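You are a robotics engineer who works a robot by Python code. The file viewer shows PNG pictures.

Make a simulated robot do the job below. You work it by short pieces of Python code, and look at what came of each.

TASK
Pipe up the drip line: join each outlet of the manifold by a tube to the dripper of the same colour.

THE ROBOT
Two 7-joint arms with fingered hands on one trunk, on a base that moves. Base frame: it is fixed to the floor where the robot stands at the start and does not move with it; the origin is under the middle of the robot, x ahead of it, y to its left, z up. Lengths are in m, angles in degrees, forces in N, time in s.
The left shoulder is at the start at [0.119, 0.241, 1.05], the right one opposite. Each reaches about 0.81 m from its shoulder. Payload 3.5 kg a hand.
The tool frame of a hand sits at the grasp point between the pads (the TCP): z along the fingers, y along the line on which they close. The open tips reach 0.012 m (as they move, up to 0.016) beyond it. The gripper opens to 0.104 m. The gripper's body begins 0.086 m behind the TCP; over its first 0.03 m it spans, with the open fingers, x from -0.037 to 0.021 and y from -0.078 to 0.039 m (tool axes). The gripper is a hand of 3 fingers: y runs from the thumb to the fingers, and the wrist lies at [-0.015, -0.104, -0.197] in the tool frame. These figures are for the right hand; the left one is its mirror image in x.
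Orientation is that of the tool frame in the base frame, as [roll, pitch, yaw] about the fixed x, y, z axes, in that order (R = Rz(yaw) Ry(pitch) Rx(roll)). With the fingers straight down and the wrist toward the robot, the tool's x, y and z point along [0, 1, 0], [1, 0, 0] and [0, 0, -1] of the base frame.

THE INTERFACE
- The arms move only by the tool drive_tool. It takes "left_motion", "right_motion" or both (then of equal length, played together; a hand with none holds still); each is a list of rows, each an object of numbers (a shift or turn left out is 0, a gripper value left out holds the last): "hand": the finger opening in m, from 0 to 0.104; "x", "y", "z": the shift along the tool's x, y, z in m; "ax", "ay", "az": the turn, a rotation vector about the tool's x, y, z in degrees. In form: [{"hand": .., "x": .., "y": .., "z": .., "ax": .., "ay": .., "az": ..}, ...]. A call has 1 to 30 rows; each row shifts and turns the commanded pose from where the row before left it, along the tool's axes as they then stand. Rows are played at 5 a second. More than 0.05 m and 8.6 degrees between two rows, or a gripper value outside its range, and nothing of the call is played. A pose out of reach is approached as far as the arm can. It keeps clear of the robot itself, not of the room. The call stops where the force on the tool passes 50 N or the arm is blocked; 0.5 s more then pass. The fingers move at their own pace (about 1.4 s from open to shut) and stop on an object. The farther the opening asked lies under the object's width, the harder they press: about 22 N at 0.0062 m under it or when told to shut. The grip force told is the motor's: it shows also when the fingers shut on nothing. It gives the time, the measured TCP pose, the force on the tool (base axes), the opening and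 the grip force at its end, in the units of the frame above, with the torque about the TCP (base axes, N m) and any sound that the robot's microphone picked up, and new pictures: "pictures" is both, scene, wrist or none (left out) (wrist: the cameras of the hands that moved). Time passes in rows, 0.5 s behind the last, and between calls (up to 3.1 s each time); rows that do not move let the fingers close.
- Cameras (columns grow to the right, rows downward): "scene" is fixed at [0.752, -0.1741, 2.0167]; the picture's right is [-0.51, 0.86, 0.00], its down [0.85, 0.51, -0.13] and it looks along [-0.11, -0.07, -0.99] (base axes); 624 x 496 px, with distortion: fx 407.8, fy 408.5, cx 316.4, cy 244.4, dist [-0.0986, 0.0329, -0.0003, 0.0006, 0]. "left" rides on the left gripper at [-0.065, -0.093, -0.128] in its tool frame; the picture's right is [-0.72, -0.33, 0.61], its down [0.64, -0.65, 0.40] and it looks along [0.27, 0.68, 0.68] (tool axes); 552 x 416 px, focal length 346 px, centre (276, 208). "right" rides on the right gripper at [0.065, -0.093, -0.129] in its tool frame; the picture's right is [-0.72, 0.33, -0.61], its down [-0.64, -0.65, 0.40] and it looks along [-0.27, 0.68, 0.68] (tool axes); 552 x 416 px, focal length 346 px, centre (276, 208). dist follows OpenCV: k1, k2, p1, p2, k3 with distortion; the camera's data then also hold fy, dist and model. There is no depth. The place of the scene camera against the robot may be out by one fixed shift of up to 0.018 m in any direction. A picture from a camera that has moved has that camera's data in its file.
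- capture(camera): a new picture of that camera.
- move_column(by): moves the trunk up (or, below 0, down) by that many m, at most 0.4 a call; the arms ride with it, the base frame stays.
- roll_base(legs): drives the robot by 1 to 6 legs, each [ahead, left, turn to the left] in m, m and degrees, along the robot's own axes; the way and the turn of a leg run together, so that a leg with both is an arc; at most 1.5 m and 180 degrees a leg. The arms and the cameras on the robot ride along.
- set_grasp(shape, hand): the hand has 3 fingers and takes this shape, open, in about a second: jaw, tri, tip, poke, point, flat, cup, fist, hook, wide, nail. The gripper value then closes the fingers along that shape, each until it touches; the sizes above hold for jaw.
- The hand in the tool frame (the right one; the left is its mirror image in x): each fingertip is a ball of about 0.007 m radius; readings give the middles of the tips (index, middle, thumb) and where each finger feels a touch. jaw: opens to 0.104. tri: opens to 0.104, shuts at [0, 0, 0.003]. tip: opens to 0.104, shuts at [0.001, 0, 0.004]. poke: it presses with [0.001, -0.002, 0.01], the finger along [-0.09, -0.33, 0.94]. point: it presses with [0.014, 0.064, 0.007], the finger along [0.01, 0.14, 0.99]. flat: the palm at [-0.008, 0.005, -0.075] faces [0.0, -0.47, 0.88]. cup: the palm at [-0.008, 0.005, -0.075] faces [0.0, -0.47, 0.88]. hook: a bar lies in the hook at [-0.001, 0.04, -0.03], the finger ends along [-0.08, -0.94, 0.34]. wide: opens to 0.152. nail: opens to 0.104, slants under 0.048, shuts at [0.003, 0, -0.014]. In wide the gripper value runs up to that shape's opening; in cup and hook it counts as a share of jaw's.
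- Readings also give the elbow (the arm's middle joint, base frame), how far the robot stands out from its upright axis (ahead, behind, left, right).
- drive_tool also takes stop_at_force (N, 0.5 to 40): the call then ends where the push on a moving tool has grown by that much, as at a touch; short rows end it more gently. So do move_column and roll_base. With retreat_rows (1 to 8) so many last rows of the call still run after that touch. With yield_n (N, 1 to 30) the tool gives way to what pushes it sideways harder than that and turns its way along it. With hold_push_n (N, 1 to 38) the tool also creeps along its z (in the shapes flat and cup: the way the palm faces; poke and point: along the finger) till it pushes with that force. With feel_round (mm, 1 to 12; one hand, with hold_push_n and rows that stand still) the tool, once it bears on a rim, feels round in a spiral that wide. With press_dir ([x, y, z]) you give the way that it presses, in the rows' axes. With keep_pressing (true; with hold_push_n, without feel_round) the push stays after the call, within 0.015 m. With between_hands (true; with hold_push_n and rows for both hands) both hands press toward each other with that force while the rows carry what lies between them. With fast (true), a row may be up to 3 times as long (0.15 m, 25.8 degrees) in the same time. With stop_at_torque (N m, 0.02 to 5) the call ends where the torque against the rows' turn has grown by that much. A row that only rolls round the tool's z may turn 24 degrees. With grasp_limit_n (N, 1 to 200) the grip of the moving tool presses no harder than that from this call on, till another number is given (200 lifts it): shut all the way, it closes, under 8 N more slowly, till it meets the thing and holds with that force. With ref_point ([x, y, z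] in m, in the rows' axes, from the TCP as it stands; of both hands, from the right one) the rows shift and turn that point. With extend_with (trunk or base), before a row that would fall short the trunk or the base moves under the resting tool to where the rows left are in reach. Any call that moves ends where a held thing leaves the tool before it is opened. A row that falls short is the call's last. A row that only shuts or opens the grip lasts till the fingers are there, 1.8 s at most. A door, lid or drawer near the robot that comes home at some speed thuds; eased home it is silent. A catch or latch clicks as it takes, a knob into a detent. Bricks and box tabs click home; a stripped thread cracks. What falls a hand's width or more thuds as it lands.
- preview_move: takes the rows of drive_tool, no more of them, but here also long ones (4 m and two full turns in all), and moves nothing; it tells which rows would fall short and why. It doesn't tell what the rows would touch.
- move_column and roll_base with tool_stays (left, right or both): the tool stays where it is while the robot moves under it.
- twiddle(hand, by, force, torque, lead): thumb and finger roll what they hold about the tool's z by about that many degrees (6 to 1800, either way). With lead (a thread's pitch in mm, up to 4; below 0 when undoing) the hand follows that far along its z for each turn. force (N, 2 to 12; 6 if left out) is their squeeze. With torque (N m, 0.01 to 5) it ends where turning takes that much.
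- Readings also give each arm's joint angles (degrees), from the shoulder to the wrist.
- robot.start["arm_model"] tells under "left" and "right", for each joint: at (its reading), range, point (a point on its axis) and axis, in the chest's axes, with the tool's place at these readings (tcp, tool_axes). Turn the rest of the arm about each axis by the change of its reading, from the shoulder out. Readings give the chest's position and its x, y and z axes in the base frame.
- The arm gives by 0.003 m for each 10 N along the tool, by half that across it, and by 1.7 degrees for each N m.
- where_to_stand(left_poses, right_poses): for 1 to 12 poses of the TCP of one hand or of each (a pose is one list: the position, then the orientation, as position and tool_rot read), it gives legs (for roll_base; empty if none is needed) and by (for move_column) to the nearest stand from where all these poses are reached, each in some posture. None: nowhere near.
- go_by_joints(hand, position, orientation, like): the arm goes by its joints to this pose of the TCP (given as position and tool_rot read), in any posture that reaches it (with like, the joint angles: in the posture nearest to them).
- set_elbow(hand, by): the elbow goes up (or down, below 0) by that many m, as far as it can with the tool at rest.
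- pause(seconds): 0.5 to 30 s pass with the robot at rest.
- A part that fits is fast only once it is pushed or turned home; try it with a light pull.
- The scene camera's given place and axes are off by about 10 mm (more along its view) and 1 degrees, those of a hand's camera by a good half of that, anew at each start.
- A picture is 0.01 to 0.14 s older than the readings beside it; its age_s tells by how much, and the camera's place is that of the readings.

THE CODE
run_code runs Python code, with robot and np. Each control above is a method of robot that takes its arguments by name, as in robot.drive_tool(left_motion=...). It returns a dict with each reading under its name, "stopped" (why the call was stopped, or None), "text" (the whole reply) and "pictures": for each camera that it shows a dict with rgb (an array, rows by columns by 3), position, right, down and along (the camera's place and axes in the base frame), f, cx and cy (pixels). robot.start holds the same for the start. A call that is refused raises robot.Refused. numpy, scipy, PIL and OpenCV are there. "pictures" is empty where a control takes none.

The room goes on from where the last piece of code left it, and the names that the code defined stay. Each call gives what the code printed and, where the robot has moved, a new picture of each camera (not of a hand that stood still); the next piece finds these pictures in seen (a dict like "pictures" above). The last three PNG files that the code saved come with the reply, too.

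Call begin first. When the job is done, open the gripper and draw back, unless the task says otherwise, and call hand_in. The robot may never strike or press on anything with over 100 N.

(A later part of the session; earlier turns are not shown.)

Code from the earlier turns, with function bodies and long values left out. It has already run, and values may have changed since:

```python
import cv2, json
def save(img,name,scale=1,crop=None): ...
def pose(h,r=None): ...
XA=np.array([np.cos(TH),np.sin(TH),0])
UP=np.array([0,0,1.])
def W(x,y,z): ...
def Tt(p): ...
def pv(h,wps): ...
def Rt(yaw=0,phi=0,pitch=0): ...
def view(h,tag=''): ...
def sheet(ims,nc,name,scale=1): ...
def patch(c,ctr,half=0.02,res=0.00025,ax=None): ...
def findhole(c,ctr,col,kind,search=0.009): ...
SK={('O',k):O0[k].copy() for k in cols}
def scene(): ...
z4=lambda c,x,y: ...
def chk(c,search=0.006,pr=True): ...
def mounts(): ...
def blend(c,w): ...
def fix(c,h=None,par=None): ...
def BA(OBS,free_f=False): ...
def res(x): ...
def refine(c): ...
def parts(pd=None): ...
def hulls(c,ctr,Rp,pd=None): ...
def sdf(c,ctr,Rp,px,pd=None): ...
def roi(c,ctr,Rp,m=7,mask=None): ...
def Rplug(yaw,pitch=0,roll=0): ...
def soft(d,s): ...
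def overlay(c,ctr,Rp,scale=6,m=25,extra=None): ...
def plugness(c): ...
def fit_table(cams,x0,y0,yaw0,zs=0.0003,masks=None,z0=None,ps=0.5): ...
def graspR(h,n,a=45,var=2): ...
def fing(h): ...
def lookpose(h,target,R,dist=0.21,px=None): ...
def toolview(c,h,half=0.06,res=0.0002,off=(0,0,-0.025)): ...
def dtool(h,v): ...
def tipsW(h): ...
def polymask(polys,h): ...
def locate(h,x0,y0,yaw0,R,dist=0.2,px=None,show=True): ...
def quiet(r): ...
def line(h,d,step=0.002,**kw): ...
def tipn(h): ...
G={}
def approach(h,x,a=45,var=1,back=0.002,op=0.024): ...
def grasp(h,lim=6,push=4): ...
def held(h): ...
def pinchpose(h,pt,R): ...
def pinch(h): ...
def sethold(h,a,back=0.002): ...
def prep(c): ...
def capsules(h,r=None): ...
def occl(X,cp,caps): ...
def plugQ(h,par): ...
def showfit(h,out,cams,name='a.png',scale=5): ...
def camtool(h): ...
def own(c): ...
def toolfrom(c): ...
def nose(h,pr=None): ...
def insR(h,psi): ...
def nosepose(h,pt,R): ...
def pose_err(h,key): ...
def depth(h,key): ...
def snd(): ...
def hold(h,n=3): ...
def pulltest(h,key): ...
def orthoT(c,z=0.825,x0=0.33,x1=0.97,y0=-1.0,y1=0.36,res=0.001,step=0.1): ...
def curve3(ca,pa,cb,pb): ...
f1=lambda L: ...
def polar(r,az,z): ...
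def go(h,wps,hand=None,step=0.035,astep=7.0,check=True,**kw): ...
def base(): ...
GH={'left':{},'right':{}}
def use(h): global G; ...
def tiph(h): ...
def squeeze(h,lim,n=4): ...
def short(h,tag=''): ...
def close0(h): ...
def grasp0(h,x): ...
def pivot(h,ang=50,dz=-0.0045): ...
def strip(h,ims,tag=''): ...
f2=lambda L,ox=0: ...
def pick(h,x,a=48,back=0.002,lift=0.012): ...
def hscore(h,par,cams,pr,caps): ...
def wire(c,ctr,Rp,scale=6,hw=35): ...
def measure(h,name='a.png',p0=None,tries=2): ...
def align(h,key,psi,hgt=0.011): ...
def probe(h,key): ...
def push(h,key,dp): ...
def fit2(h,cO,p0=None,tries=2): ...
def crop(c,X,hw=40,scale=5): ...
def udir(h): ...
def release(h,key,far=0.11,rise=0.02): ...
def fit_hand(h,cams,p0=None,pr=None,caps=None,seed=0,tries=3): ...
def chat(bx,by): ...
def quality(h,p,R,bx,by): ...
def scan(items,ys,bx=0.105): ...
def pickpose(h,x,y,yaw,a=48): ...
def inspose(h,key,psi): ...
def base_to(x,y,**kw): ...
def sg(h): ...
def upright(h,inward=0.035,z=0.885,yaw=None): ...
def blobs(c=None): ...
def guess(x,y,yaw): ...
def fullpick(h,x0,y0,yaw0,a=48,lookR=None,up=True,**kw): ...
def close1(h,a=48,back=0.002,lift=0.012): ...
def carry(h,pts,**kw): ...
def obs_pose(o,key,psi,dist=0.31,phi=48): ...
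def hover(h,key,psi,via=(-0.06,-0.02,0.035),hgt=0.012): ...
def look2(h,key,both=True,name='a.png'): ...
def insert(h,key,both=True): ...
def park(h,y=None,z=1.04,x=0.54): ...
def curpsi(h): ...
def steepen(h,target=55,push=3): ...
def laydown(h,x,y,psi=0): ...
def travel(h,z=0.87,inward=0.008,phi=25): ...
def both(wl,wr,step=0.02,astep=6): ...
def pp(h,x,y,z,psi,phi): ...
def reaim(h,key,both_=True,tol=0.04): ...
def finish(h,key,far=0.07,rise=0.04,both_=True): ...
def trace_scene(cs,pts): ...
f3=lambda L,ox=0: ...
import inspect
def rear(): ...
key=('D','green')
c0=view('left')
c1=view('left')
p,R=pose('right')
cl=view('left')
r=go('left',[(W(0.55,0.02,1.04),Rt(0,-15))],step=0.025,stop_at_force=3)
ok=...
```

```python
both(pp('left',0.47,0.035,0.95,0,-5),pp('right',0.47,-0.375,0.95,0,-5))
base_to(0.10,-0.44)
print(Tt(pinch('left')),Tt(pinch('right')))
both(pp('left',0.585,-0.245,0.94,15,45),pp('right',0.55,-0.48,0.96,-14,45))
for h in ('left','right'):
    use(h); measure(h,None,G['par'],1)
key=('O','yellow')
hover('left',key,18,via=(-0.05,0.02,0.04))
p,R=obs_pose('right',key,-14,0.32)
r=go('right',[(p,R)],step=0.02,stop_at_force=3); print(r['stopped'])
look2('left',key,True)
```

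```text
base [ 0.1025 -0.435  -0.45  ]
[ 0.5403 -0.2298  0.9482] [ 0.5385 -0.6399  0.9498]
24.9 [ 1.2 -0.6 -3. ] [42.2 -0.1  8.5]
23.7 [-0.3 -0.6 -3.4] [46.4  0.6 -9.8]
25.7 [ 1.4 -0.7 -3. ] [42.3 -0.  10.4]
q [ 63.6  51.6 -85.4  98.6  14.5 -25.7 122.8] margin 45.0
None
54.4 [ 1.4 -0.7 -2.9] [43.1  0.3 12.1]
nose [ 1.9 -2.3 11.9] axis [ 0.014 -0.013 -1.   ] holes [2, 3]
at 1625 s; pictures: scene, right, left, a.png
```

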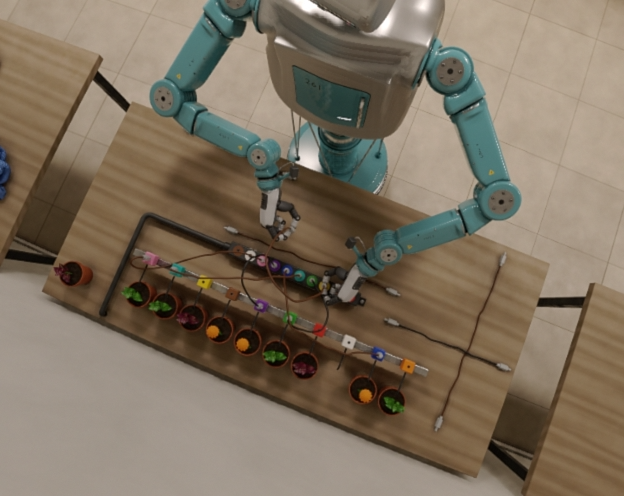

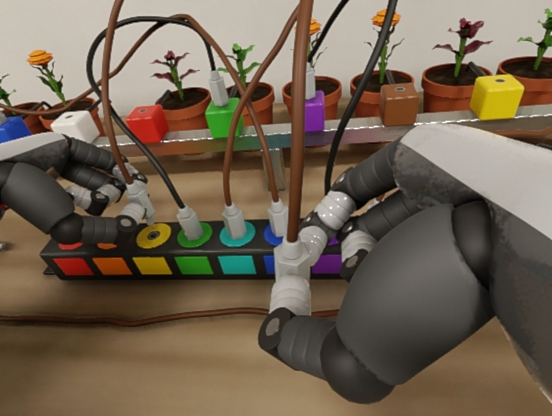

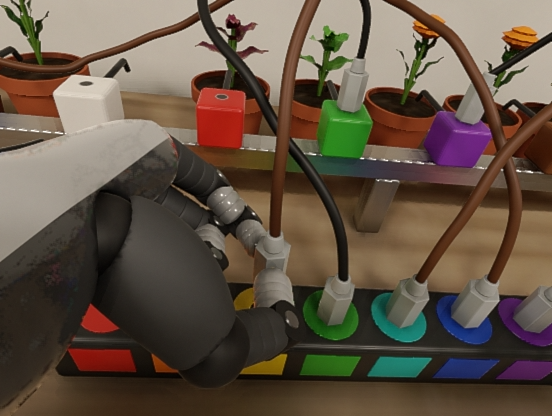

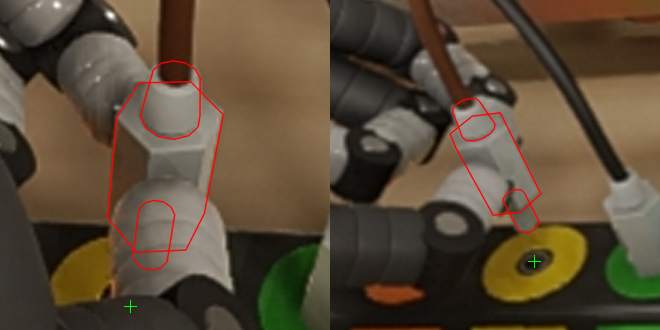

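```python
ok=finish('left',key,0.07,0.02)
```

```text
58.5 [ 1.8 -0.6 -2.9] [42.4 -0.6 11.8]
nose [-0.6  0.6  3.7] axis [-0.005 -0.006 -1.   ] holes [2, 1]
probe True [-2.1  2.8 -7.4] []
push False [ -0.9   0.7 -13.8] [-0.7  1.1  7.4] [('heard', 'snap')]
 l gap 24.9 touch [[-1.1, 6.3, -9.7], None, [-2.3, -7.7, -9.9]] g 21.6 Fz 7.4 h [54.2, 54.5]
snap True
pull: F 1.3 -> -6.4 depth -13.7 -> -11.0 []
released True
at 1645 s; pictures: scene, left, a.png
```

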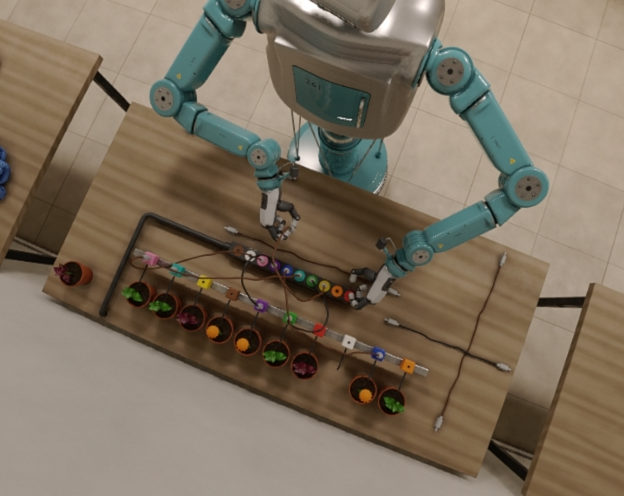

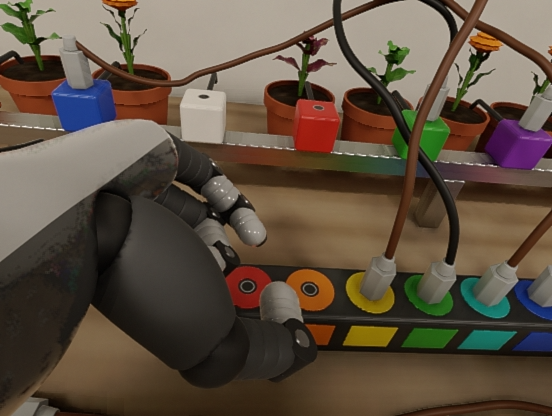

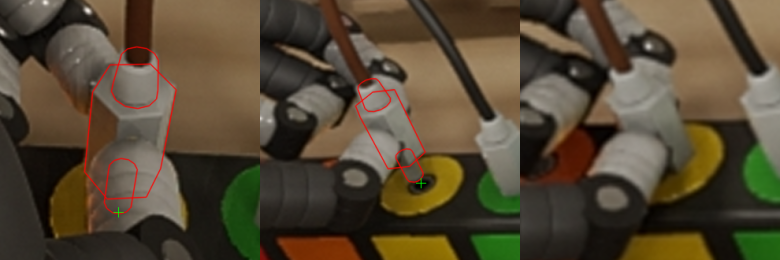

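```python
r=go('left',[(W(0.60,-0.18,0.97),None),(W(0.56,-0.20,1.02),Rt(5,-45))],step=0.02,stop_at_force=3); print(r['stopped'])
carry('right',[((0.57,-0.50,0.99),-14),((0.62,-0.575,1.01),-18),((0.70,-0.585,0.995),-20)],stop_at_force=3)
v,im=measure('right',None,G['par'],1)
key=('D','yellow')
p,R=lookpose('left',SK[key]+0.012*UP,Rt(8,-48),0.41,(410,125)); print(Tt(p))
r=go('left',[(W(0.55,-0.33,0.99),R),(p,R)],step=0.02,stop_at_force=3); print(r['stopped'])
```

```text
None
24.0 [ 0.1 -0.8 -3.5] [45.2  0.8 -4.8]
[ 0.5859 -0.3874  0.9619]
None
at 1672 s; pictures: scene, right, left
```

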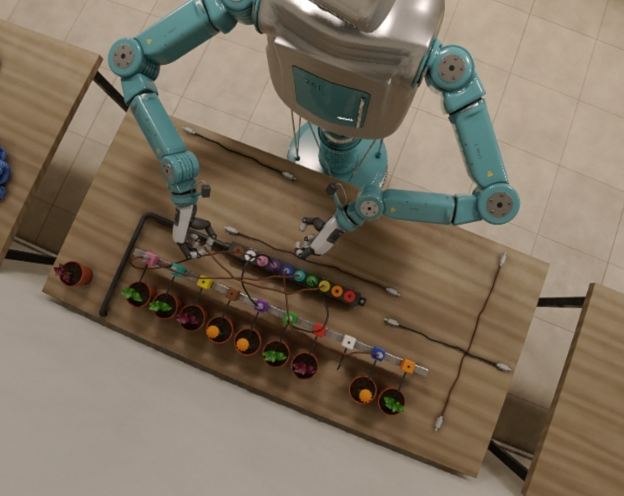

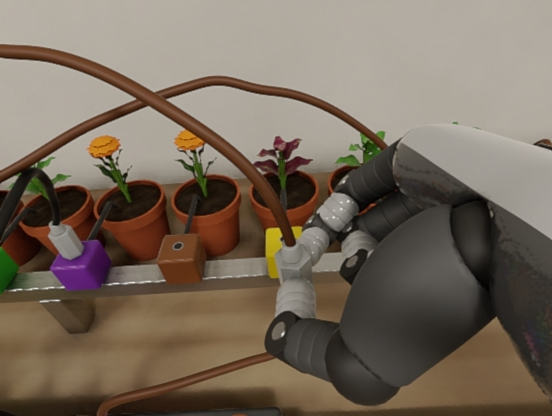

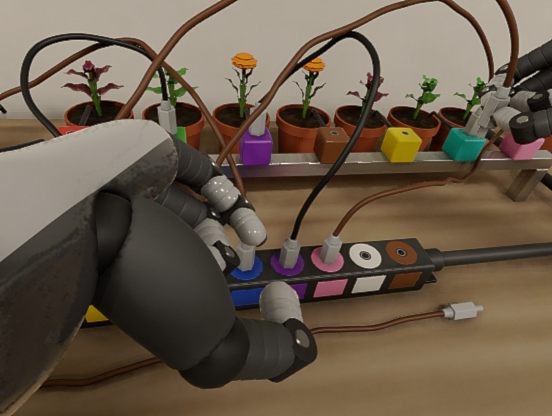

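```python
def hover2(h,key,psi,vias,hgt=0.012,f=3.5):
    use(h); R=insR(h,psi); t=pv(h,[nosepose(h,SK[key]+W(*vias[0]),R),nosepose(h,SK[key]-0.014*UP,R)])['text']
    if not t.startswith('every'): raise RuntimeError(t[:300])
    r=go(h,[nosepose(h,SK[key]+W(*v),R) for v in vias]+[nosepose(h,SK[key]+0.022*UP,R)],step=0.008,astep=5,stop_at_force=f)
    if r['stopped']: print(Tt(r[h+'_wrist_force'])); raise RuntimeError('stopped')
    v,im=measure(h,None,G['par'],1); R=insR(h,psi)
    r=go(h,[nosepose(h,SK[key]+hgt*UP,R)],step=0.005,stop_at_force=4); r=hold(h); print(Tt(r[h+'_wrist_force']).round(1),Tt(r[h+'_wrist_torque']).round(2))
hover2('right',key,-20,[(-0.04,0.0,0.028)])
look2('right',key,True)
```

```text
27.2 [ 0.  -1.1 -2.9] [43.2  0.9 -7.2]
[-1.   0.  -0.3] [-0.05 -0.06 -0.02]
61.0 [ 1.2 -0.3 -3.3] [43.   1.5 -6.9]
nose [ 1.1  1.5 11.8] axis [ 0.008 -0.008 -1.   ] holes [1, 2]
at 1678 s; pictures: scene, right, a.png
```

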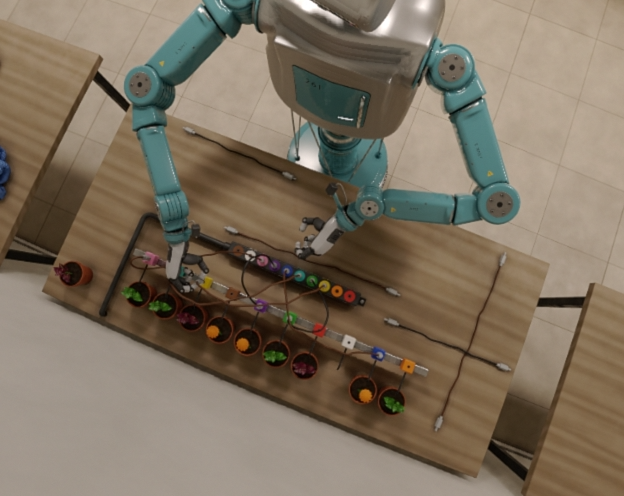

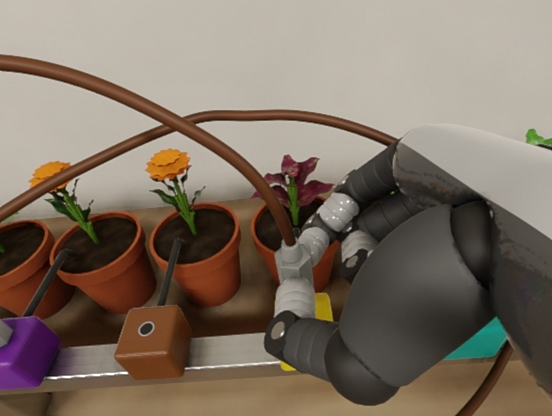

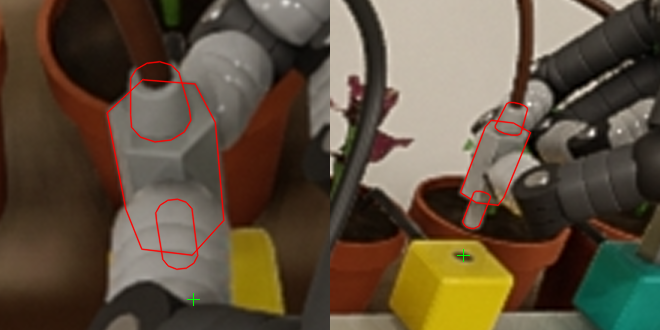

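```python
ok=finish('right',key,0.03,0.02)
c=view('left'); save(cv2.resize(c['rgb'][0:250,276:552],None,fx=2.4,fy=2.4,interpolation=cv2.INTER_CUBIC),'b.png')
```

```text
60.4 [ 1.4  0.1 -3.4] [42.7  1.8 -7.8]
nose [ 1.1 -0.5  3.8] axis [ 0.014 -0.015 -1.   ] holes [1, 2]
probe True [-0.  -1.  -2.7] []
snap False
at 1682 s; pictures: scene, right, a.png, b.png
```

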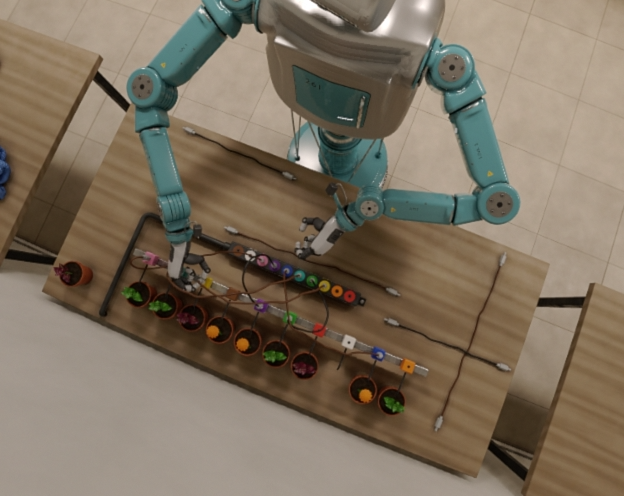

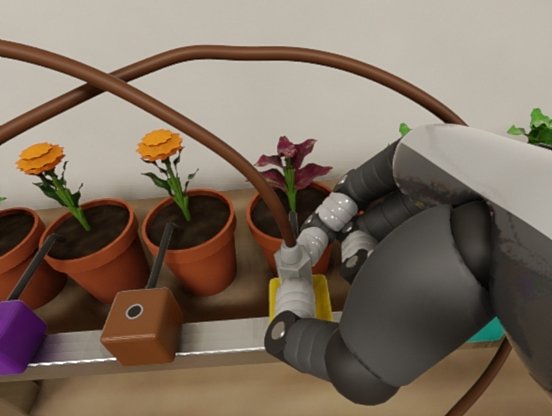

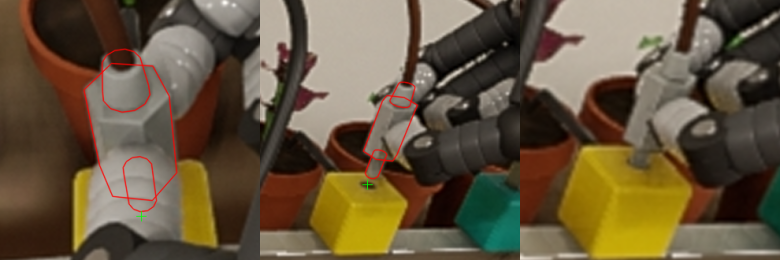

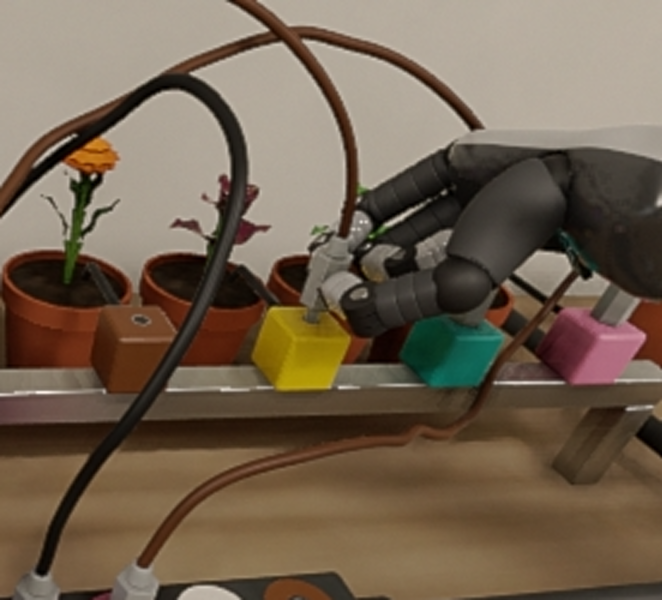

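```python
r=line('right',-0.008*UP,0.0007,stop_at_force=5); dp=depth('right',key); print(dp,Tt(r['right_wrist_force']).round(1),Tt(r['right_wrist_torque']).round(2),snd())
ok='snap' in str(snd())
if not ok and dp[2]<-4: ok=push('right',key,dp[2])
c=view('left'); save(crop(fix(c),SK[key]+W(0,-0.01,0.015),40,6),'a.png')
```

```text
[ 1.3 -1.1 -5.9] [ 1.3 -0.3 -0.8] [-0.   -0.03 -0.01] []
push False [  1.    0.6 -13.4] [3.2 0.  9.4] [('heard', 'snap')]
 r gap 23.6 touch [[-1.7, 6.0, -7.8], None, [0.6, -8.0, -9.7]] g 21.8 Fz 9.4 h [116.5, 119.0]
at 1689 s; pictures: scene, right, a.png
```

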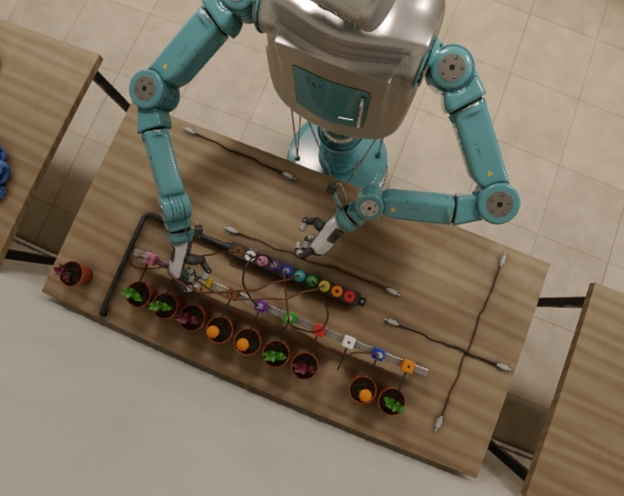

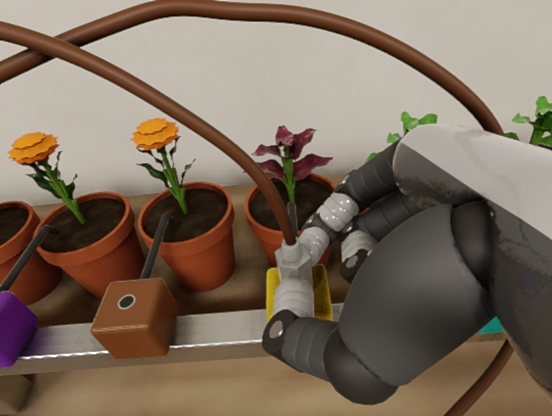

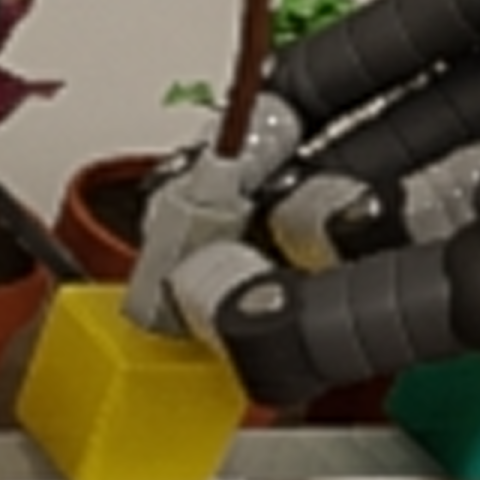

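```python
print(pulltest('right',key)); 
print(release('right',key,0.03,0.012))
p,R=pose('right')
r=go('right',[(p+0.008*UP-0.04*XA,None),(p+0.03*UP-0.13*XA,None)],step=0.008,stop_at_force=2.5); print(r['stopped'])
c=view('left'); save(cv2.resize(c['rgb'][0:300,200:552],None,fx=2.4,fy=2.4,interpolation=cv2.INTER_CUBIC),'b.png')
```

```text
pull: F 1.2 -> -2.9 depth -13.1 -> -12.0 []
True
STOPPED: stopped in row 7 (right hand): the force on the tool changed by as much as was asked; the commanded pose now lies on the row's line, as far along as the tool got
off target 0.0133 m 0.2 deg
False
None
at 1704 s; pictures: scene, right, b.png
```

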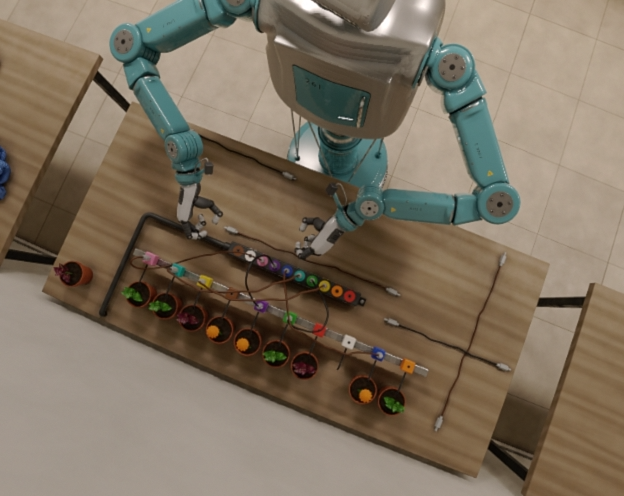

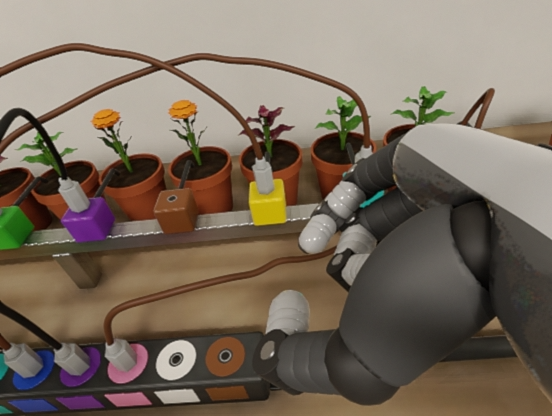

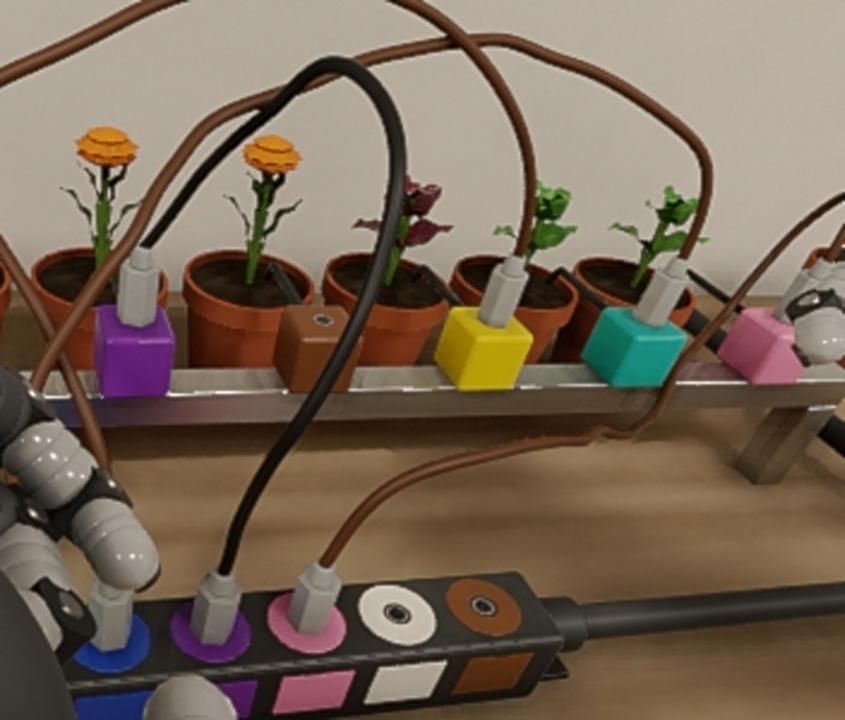

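```python
r=go('left',[(W(0.54,-0.33,1.0),None),(W(0.53,-0.22,1.04),Rt(0,-15))],step=0.02,stop_at_force=3); print(r['stopped'])
r=go('right',[(W(0.54,-0.70,1.05),Rt(0,15))],step=0.02,stop_at_force=3); print(r['stopped'])
base_to(0.08,-0.22)
print(guess(0.612,-0.082,90))
ok=fullpick('left',*guess(0.612,-0.082,90),up=False,a=48) and travel('left',phi=35,inward=0.0)
```

```text
None
None
base [ 0.0768 -0.2225  0.05  ]
guess 0.611 -0.084 84
(np.float64(0.6114785276073633), np.float64(-0.0838680981595096), np.float64(84.31846810241849))
guess 0.612 -0.084 84
plug [ 0.6137 -0.0847  0.8269 85.6259 -0.1532 -1.3698] err 0.0042
elbow z 1.1232
down l gap 38.9 touch [None, None, [-7.8, -15.0, -7.5]] g 0.1 Fz 0.7 h [6.4, 8.3]
shut l gap 26.5 touch [[-2.7, 6.5, -9.6], None, [-2.1, -9.2, -9.8]] g 9.1 Fz 6.7 h [8.8, 10.0]
firm l gap 25.0 touch [[-1.2, 6.2, -10.8], None, [-3.2, -9.0, -9.3]] g 9.9 Fz -0.6 h [17.1, 17.2]
19.5 [ 3.5 -0.9 -2.7] [45.4 -0.5 11. ]
left picked True
travel l gap 25.0 touch [[-0.4, 5.8, -11.8], None, [-3.0, -8.8, -9.6]] g 10.0 Fz -1.0 h [50.7, 51.1]
at 1740 s; pictures: scene, right, left, l.png
```

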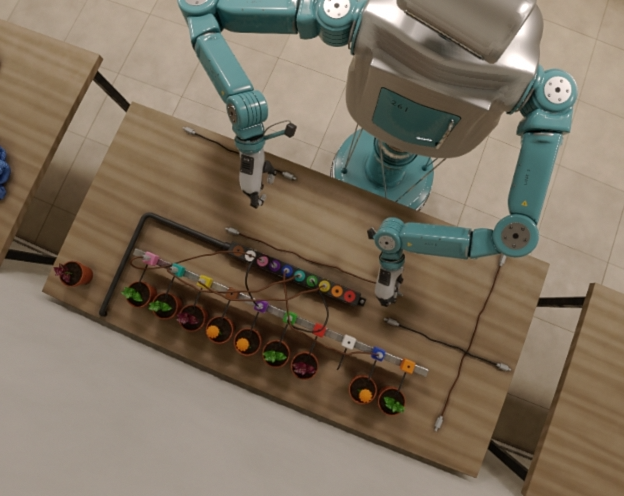

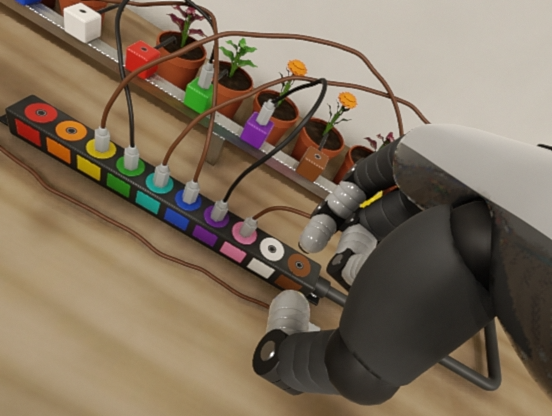

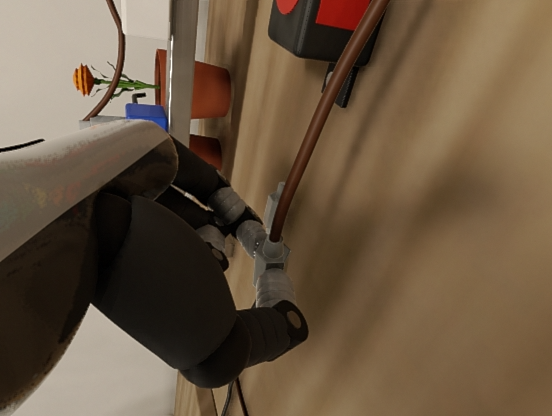

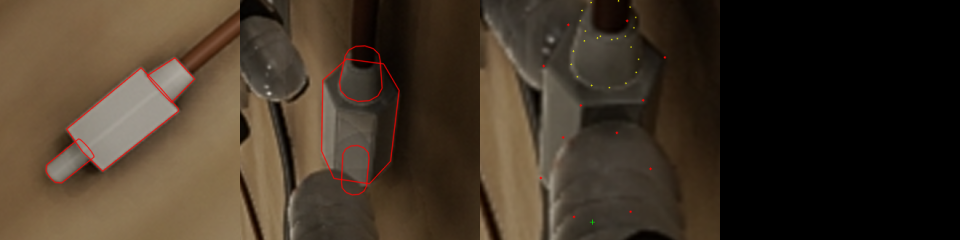

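```python
use('left')
r=go('left',[pp('left',0.54,-0.10,0.90,8,-45),pp('left',0.47,-0.112,0.91,18,-45)],step=0.012,stop_at_force=4); print(r['stopped'])
base_to(0.0,-0.17)
print(Tt(pinch('left')))
r=go('left',[pp('left',0.39,0.0,0.90,20,-45),pp('left',0.42,0.10,0.88,12,-42)],step=0.012,stop_at_force=4); print(r['stopped'])
v,im=measure('left',None,G['par'],1)
save(orthoT(scene()),'a.png')
```

```text
None
base [-0.0004 -0.1696 -0.15  ]
[ 0.3945 -0.0606  0.9113]
None
26.3 [ 3.2 -0.8 -2.7] [40.   0.8  5.9]
at 1755 s; pictures: scene, right, left, a.png
```

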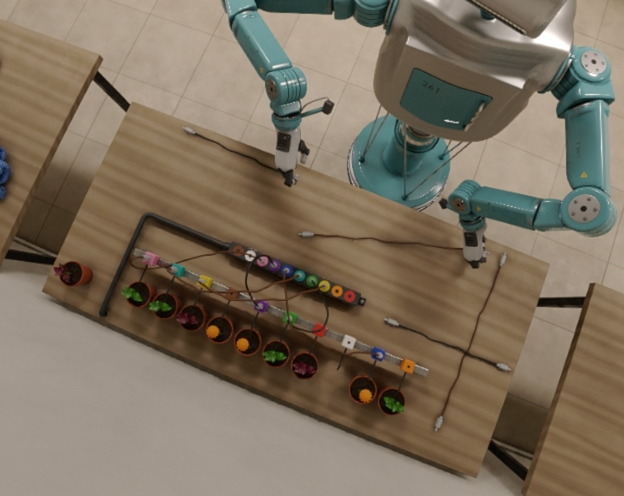

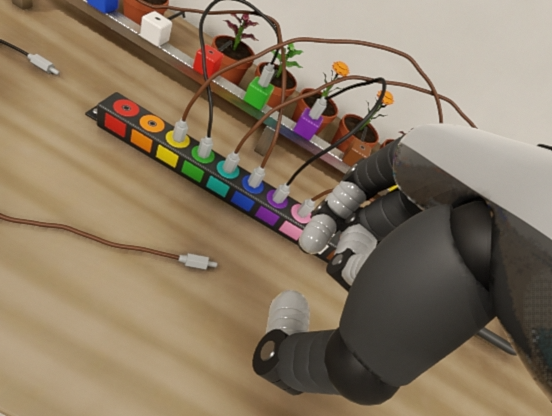

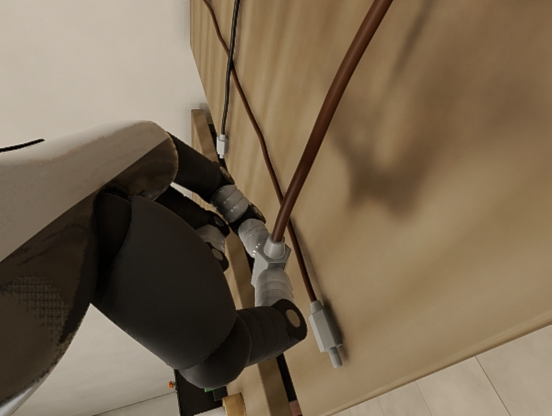

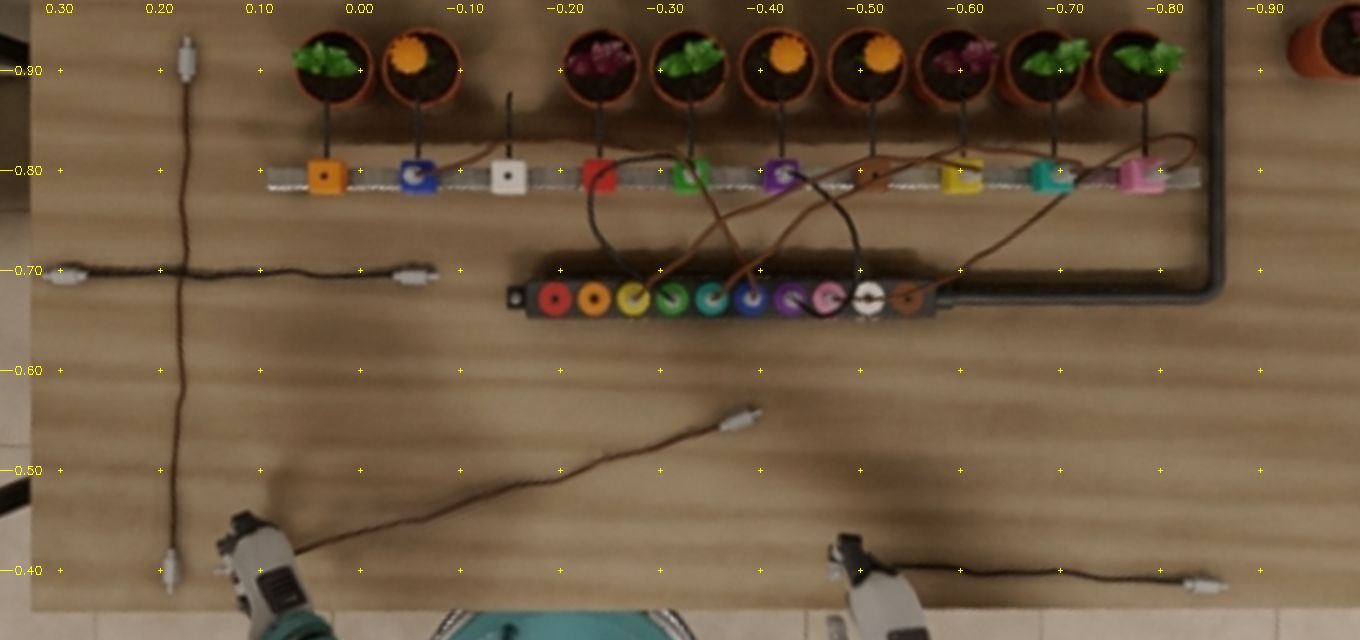

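```python
use('left')
r=go('left',[pp('left',0.46,0.10,0.875,8,-28)],step=0.012,stop_at_force=4); print(r['stopped'])
base_to(0.06,-0.15,tool_stays='left')
ok=fullpick('right',*guess(0.553,-0.38,-68),up=False,a=50) and travel('right')
use('left'); v,im=measure('left',None,G['par'],1)
```

```text
None
base [ 0.0598 -0.1514 -0.35  ]
guess 0.551 -0.384 -66
plug [  0.553   -0.3835   0.8272 -65.6888  -0.1288   0.449 ] err 0.0046
elbow z 1.0783
down r gap 38.5 touch [[6.3, 15.3, -5.7], None, [8.0, -14.8, -8.1]] g 0.0 Fz 2.1 h [8.4, 9.4]
shut r gap 25.6 touch [[4.4, 6.1, -10.2], None, [2.9, -8.3, -11.2]] g 8.8 Fz 6.4 h [8.5, 9.5]
firm r gap 25.6 touch [[2.2, 5.5, -11.9], None, [1.7, -7.8, -11.6]] g 9.9 Fz 0.1 h [16.9, 19.9]
29.1 [ 1.  -0.2 -0.1] [ 48.    0.3 -12.3]
right picked True
travel r gap 25.6 touch [[1.8, 5.8, -11.7], None, [2.9, -7.6, -10.6]] g 9.7 Fz -0.3 h [47.6, 50.9]
21.2 [ 3.9 -0.4 -2.6] [36.4 -0.4  5. ]
at 1778 s; pictures: scene, right, left, r.png
```

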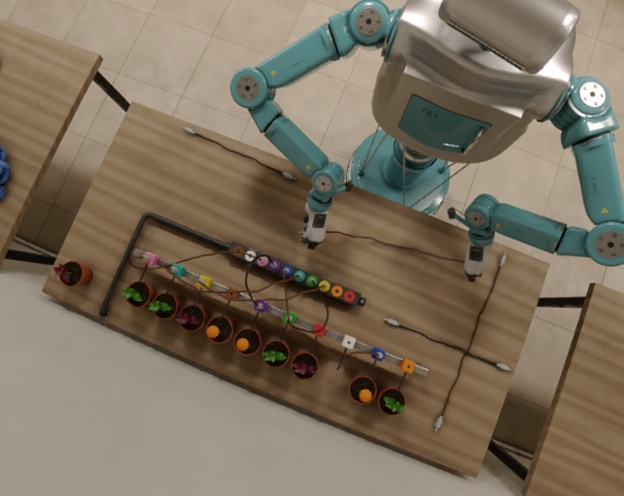

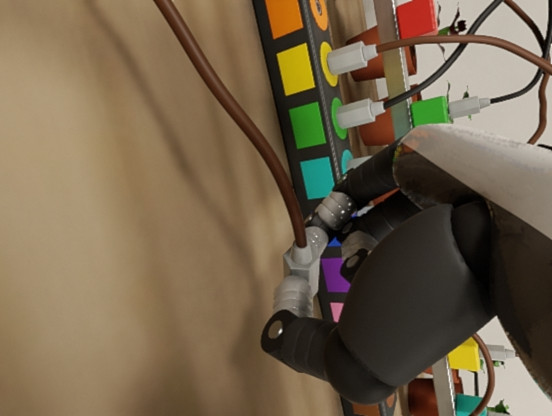

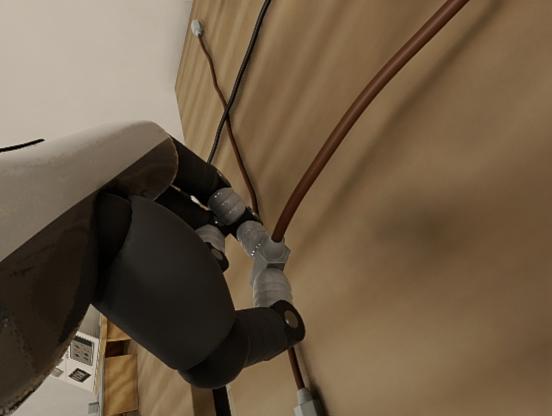

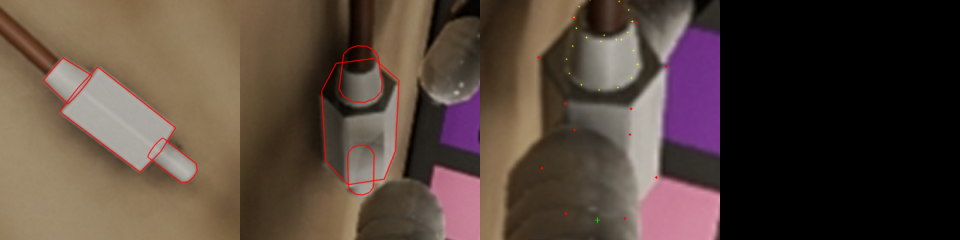

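```python
both(pp('left',0.50,0.06,0.95,0,-5),pp('right',0.50,-0.35,0.95,0,-5))
base_to(0.10,-0.40)
print(Tt(pinch('left')),Tt(pinch('right')))
both(pp('left',0.585,-0.205,0.94,15,45),pp('right',0.55,-0.44,0.96,-14,45))
for h in ('left','right'):
    use(h); measure(h,None,G['par'],1)
key=('O','orange')
if GH['left']['par'][3]>29:
    hover2('left',key,18,[(-0.05,0.02,0.04)])
    p,R=obs_pose('right',key,-14,0.32)
    r=go('right',[(p,R)],step=0.02,stop_at_force=3); print(r['stopped'])
    look2('left',key,True)
```

```text
base [ 0.1027 -0.3971 -0.05  ]
[ 0.5421 -0.1869  0.9515] [ 0.5428 -0.5972  0.9498]
24.0 [ 3.9 -0.6 -2.4] [38.4  1.   8.9]
22.2 [ 1.4 -0.7 -0.5] [48.1 -0.8 -9.7]
22.5 [ 3.8 -0.8 -2.9] [40.8  0.7  5.1]
[-0.6 -0.5  0.7] [-0.02  0.   -0.03]
None
52.9 [ 3.7 -0.6 -2.8] [40.2  1.5 13.1]
nose [ 0.   0.1 13.9] axis [ 0.011  0.019 -1.   ] holes [1, 2]
at 1794 s; pictures: scene, right, left, a.png
```

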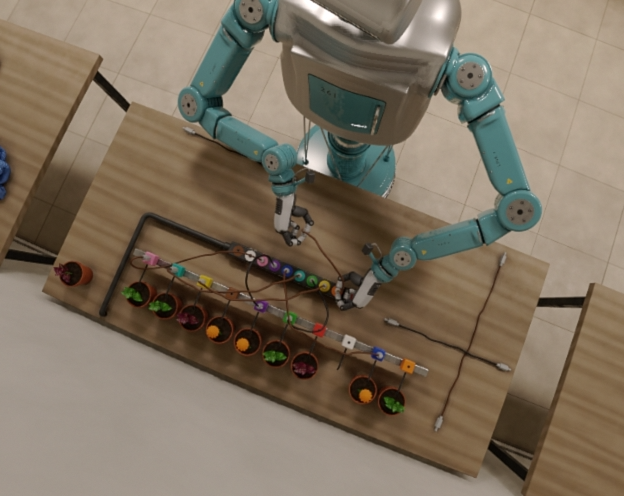

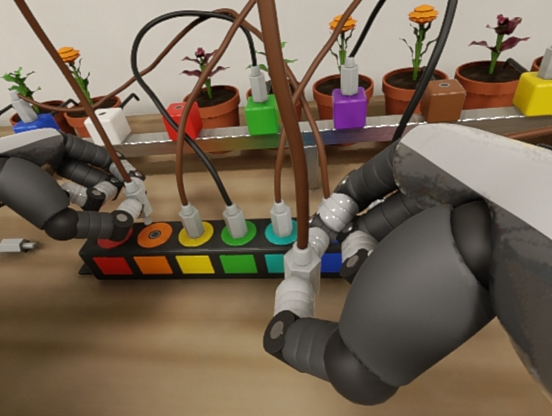

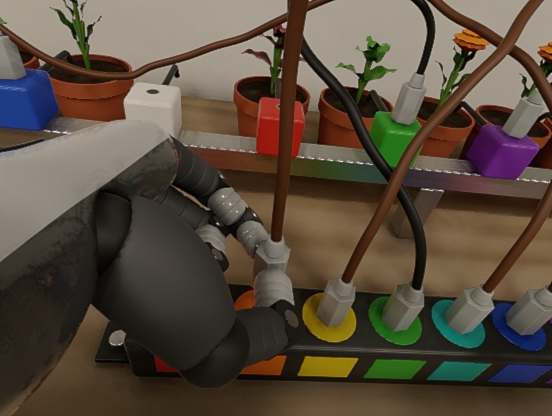

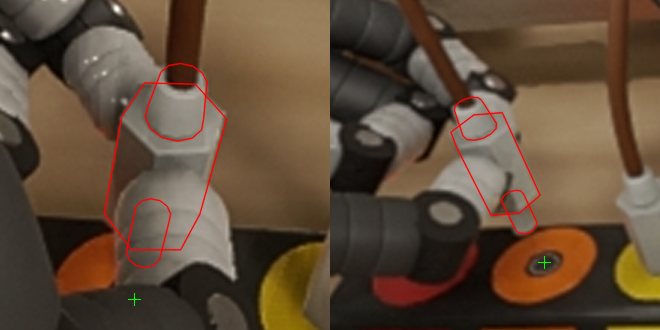

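```python
src=inspect.getsource(insert).replace("    if not ok and dp[2]<-3.0: ok=push(h,key,dp[2])","""    if not ok and -4.0<=dp[2]<-1.5:
        r=line(h,-0.007*UP,0.0007,stop_at_force=5); dp=depth(h,key); print('probe2',dp,snd()); ok='snap' in str(snd())
    if not ok and dp[2]<-3.5: ok=push(h,key,dp[2])"""); exec(src)
ok=finish('left',key,0.07,0.02)
```

```text
57.8 [ 4.1 -1.  -2.8] [40.2 -0.5 13.1]
nose [-1.1  0.2  3.6] axis [-0.021  0.007 -1.   ] holes [1, 1]
probe True [ 1.  -0.6 -7.6] []
push False [ -0.2  -0.1 -15.7] [-3.1  1.2  8.7] [('heard', 'snap')]
 l gap 23.1 touch [[-4.3, 5.0, -12.0], None, [-3.1, -9.6, -9.9]] g 21.6 Fz 8.7 h [54.6, 54.9]
snap True
pull: F 1.2 -> -3.3 depth -15.5 -> -15.1 []
released True
at 1811 s; pictures: scene, left, a.png
```

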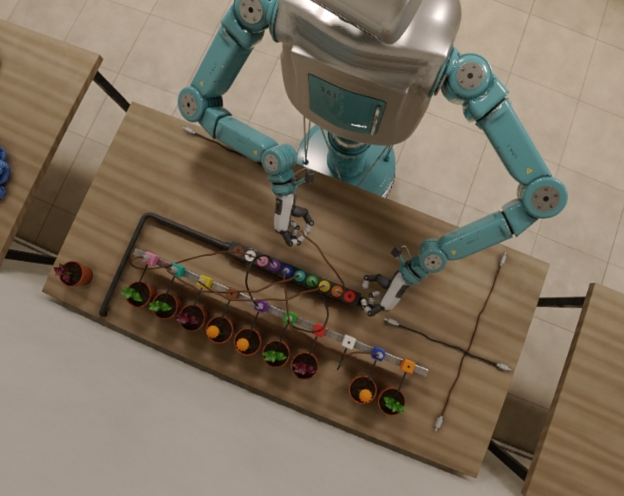

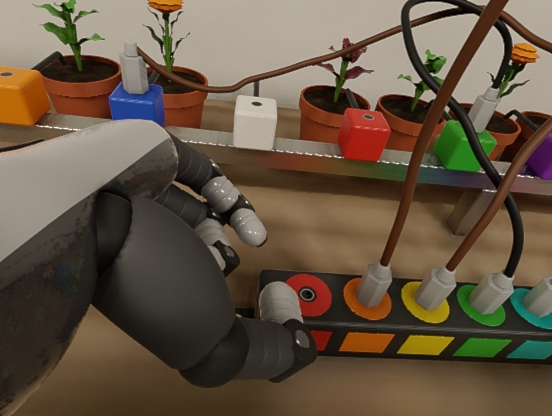

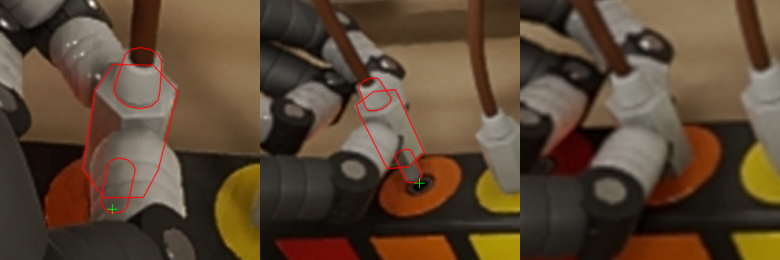

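```python
r=go('left',[(W(0.60,-0.11,1.0),None),(W(0.56,-0.07,1.05),Rt(0,-30))],step=0.02,stop_at_force=3); print(r['stopped'])
carry('right',[((0.55,-0.35,1.0),-14)],stop_at_force=3)
base_to(0.10,-0.12,tool_stays='right')
carry('right',[((0.53,-0.25,1.04),-14),((0.54,-0.12,1.05),-14),((0.60,-0.03,1.04),-16)],stop_at_force=3,step=0.015)
v,im=measure('right',None,G['par'],1)
```

```text
None
base [ 0.0992 -0.1235 -0.35  ]
23.6 [ 1.5 -0.5 -0.4] [43.7  0.8 -5.9]
at 1844 s; pictures: scene, right, left
```

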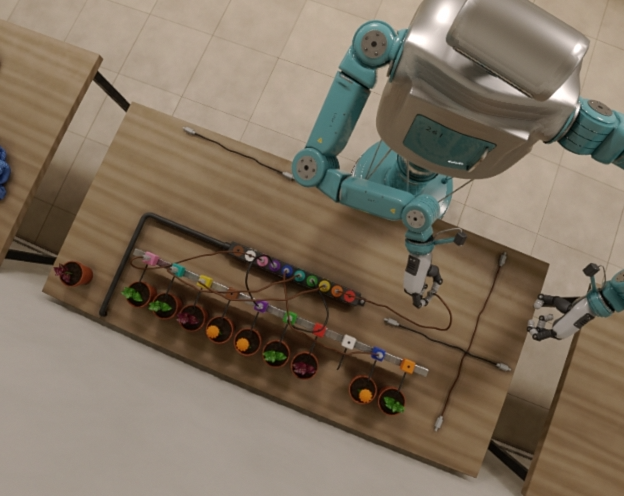

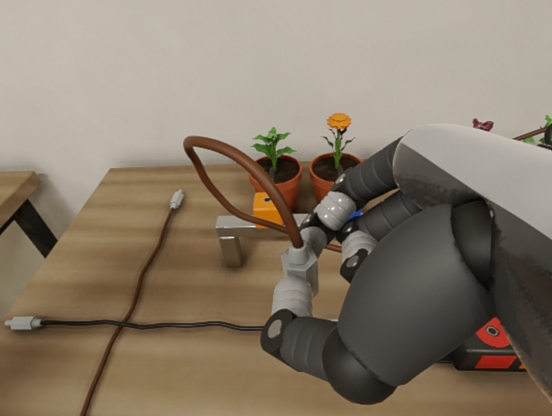

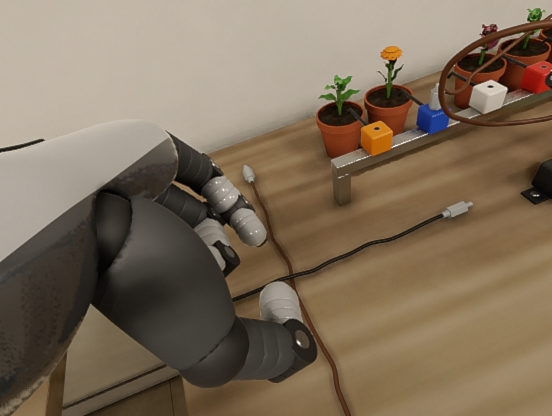

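```python
r=go('left',[(W(0.52,0.20,1.08),Rt(0,-30))],step=0.02,stop_at_force=3)
base_to(0.10,0.14,tool_stays='right')
carry('right',[((0.66,0.06,1.0),-25),((0.70,0.14,0.96),-35)],stop_at_force=2.5,step=0.012)
v,im=measure('right',None,G['par'],1)
p,R=lookpose('left',W(0.70,0.0,0.97),Rt(-5,-48),0.50,(410,170)); print(Tt(p))
r=go('left',[(p,R)],step=0.02,stop_at_force=3)
```

```text
base [ 0.0953  0.1387 -0.15  ]
22.7 [ 0.7 -0.6 -0.8] [41.5 -0.  -2.8]
[0.5247 0.2903 1.0783]
at 1869 s; pictures: scene, right, left
```

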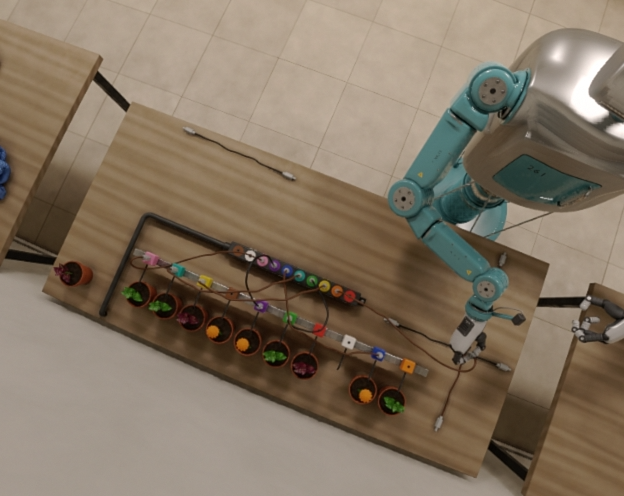

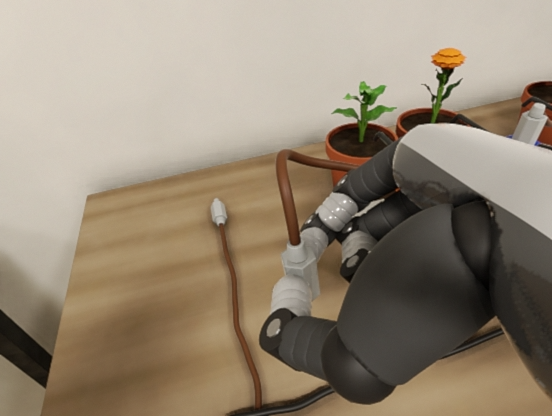

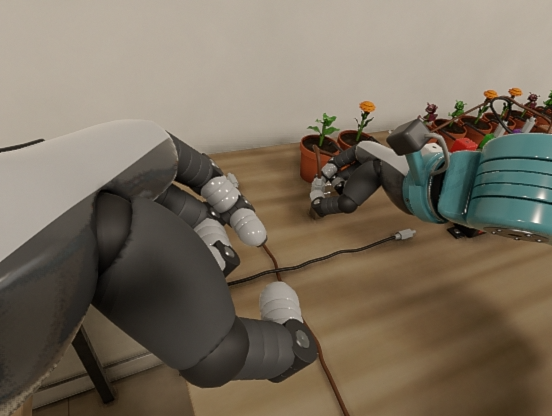

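```python
carry('right',[((0.69,0.14,0.90),-35),((0.69,0.06,0.90),-30),((0.69,0.02,0.93),-25),((0.70,0.015,0.985),-22)],stop_at_force=2.5,step=0.012)
v,im=measure('right',None,G['par'],1)
c=view('left'); save(cv2.resize(c['rgb'][0:300,250:552],None,fx=2.4,fy=2.4,interpolation=cv2.INTER_CUBIC),'b.png')
```

```text
25.3 [ 0.4 -0.8 -0. ] [37.9 -0.3 -5.2]
at 1879 s; pictures: scene, right, b.png
```

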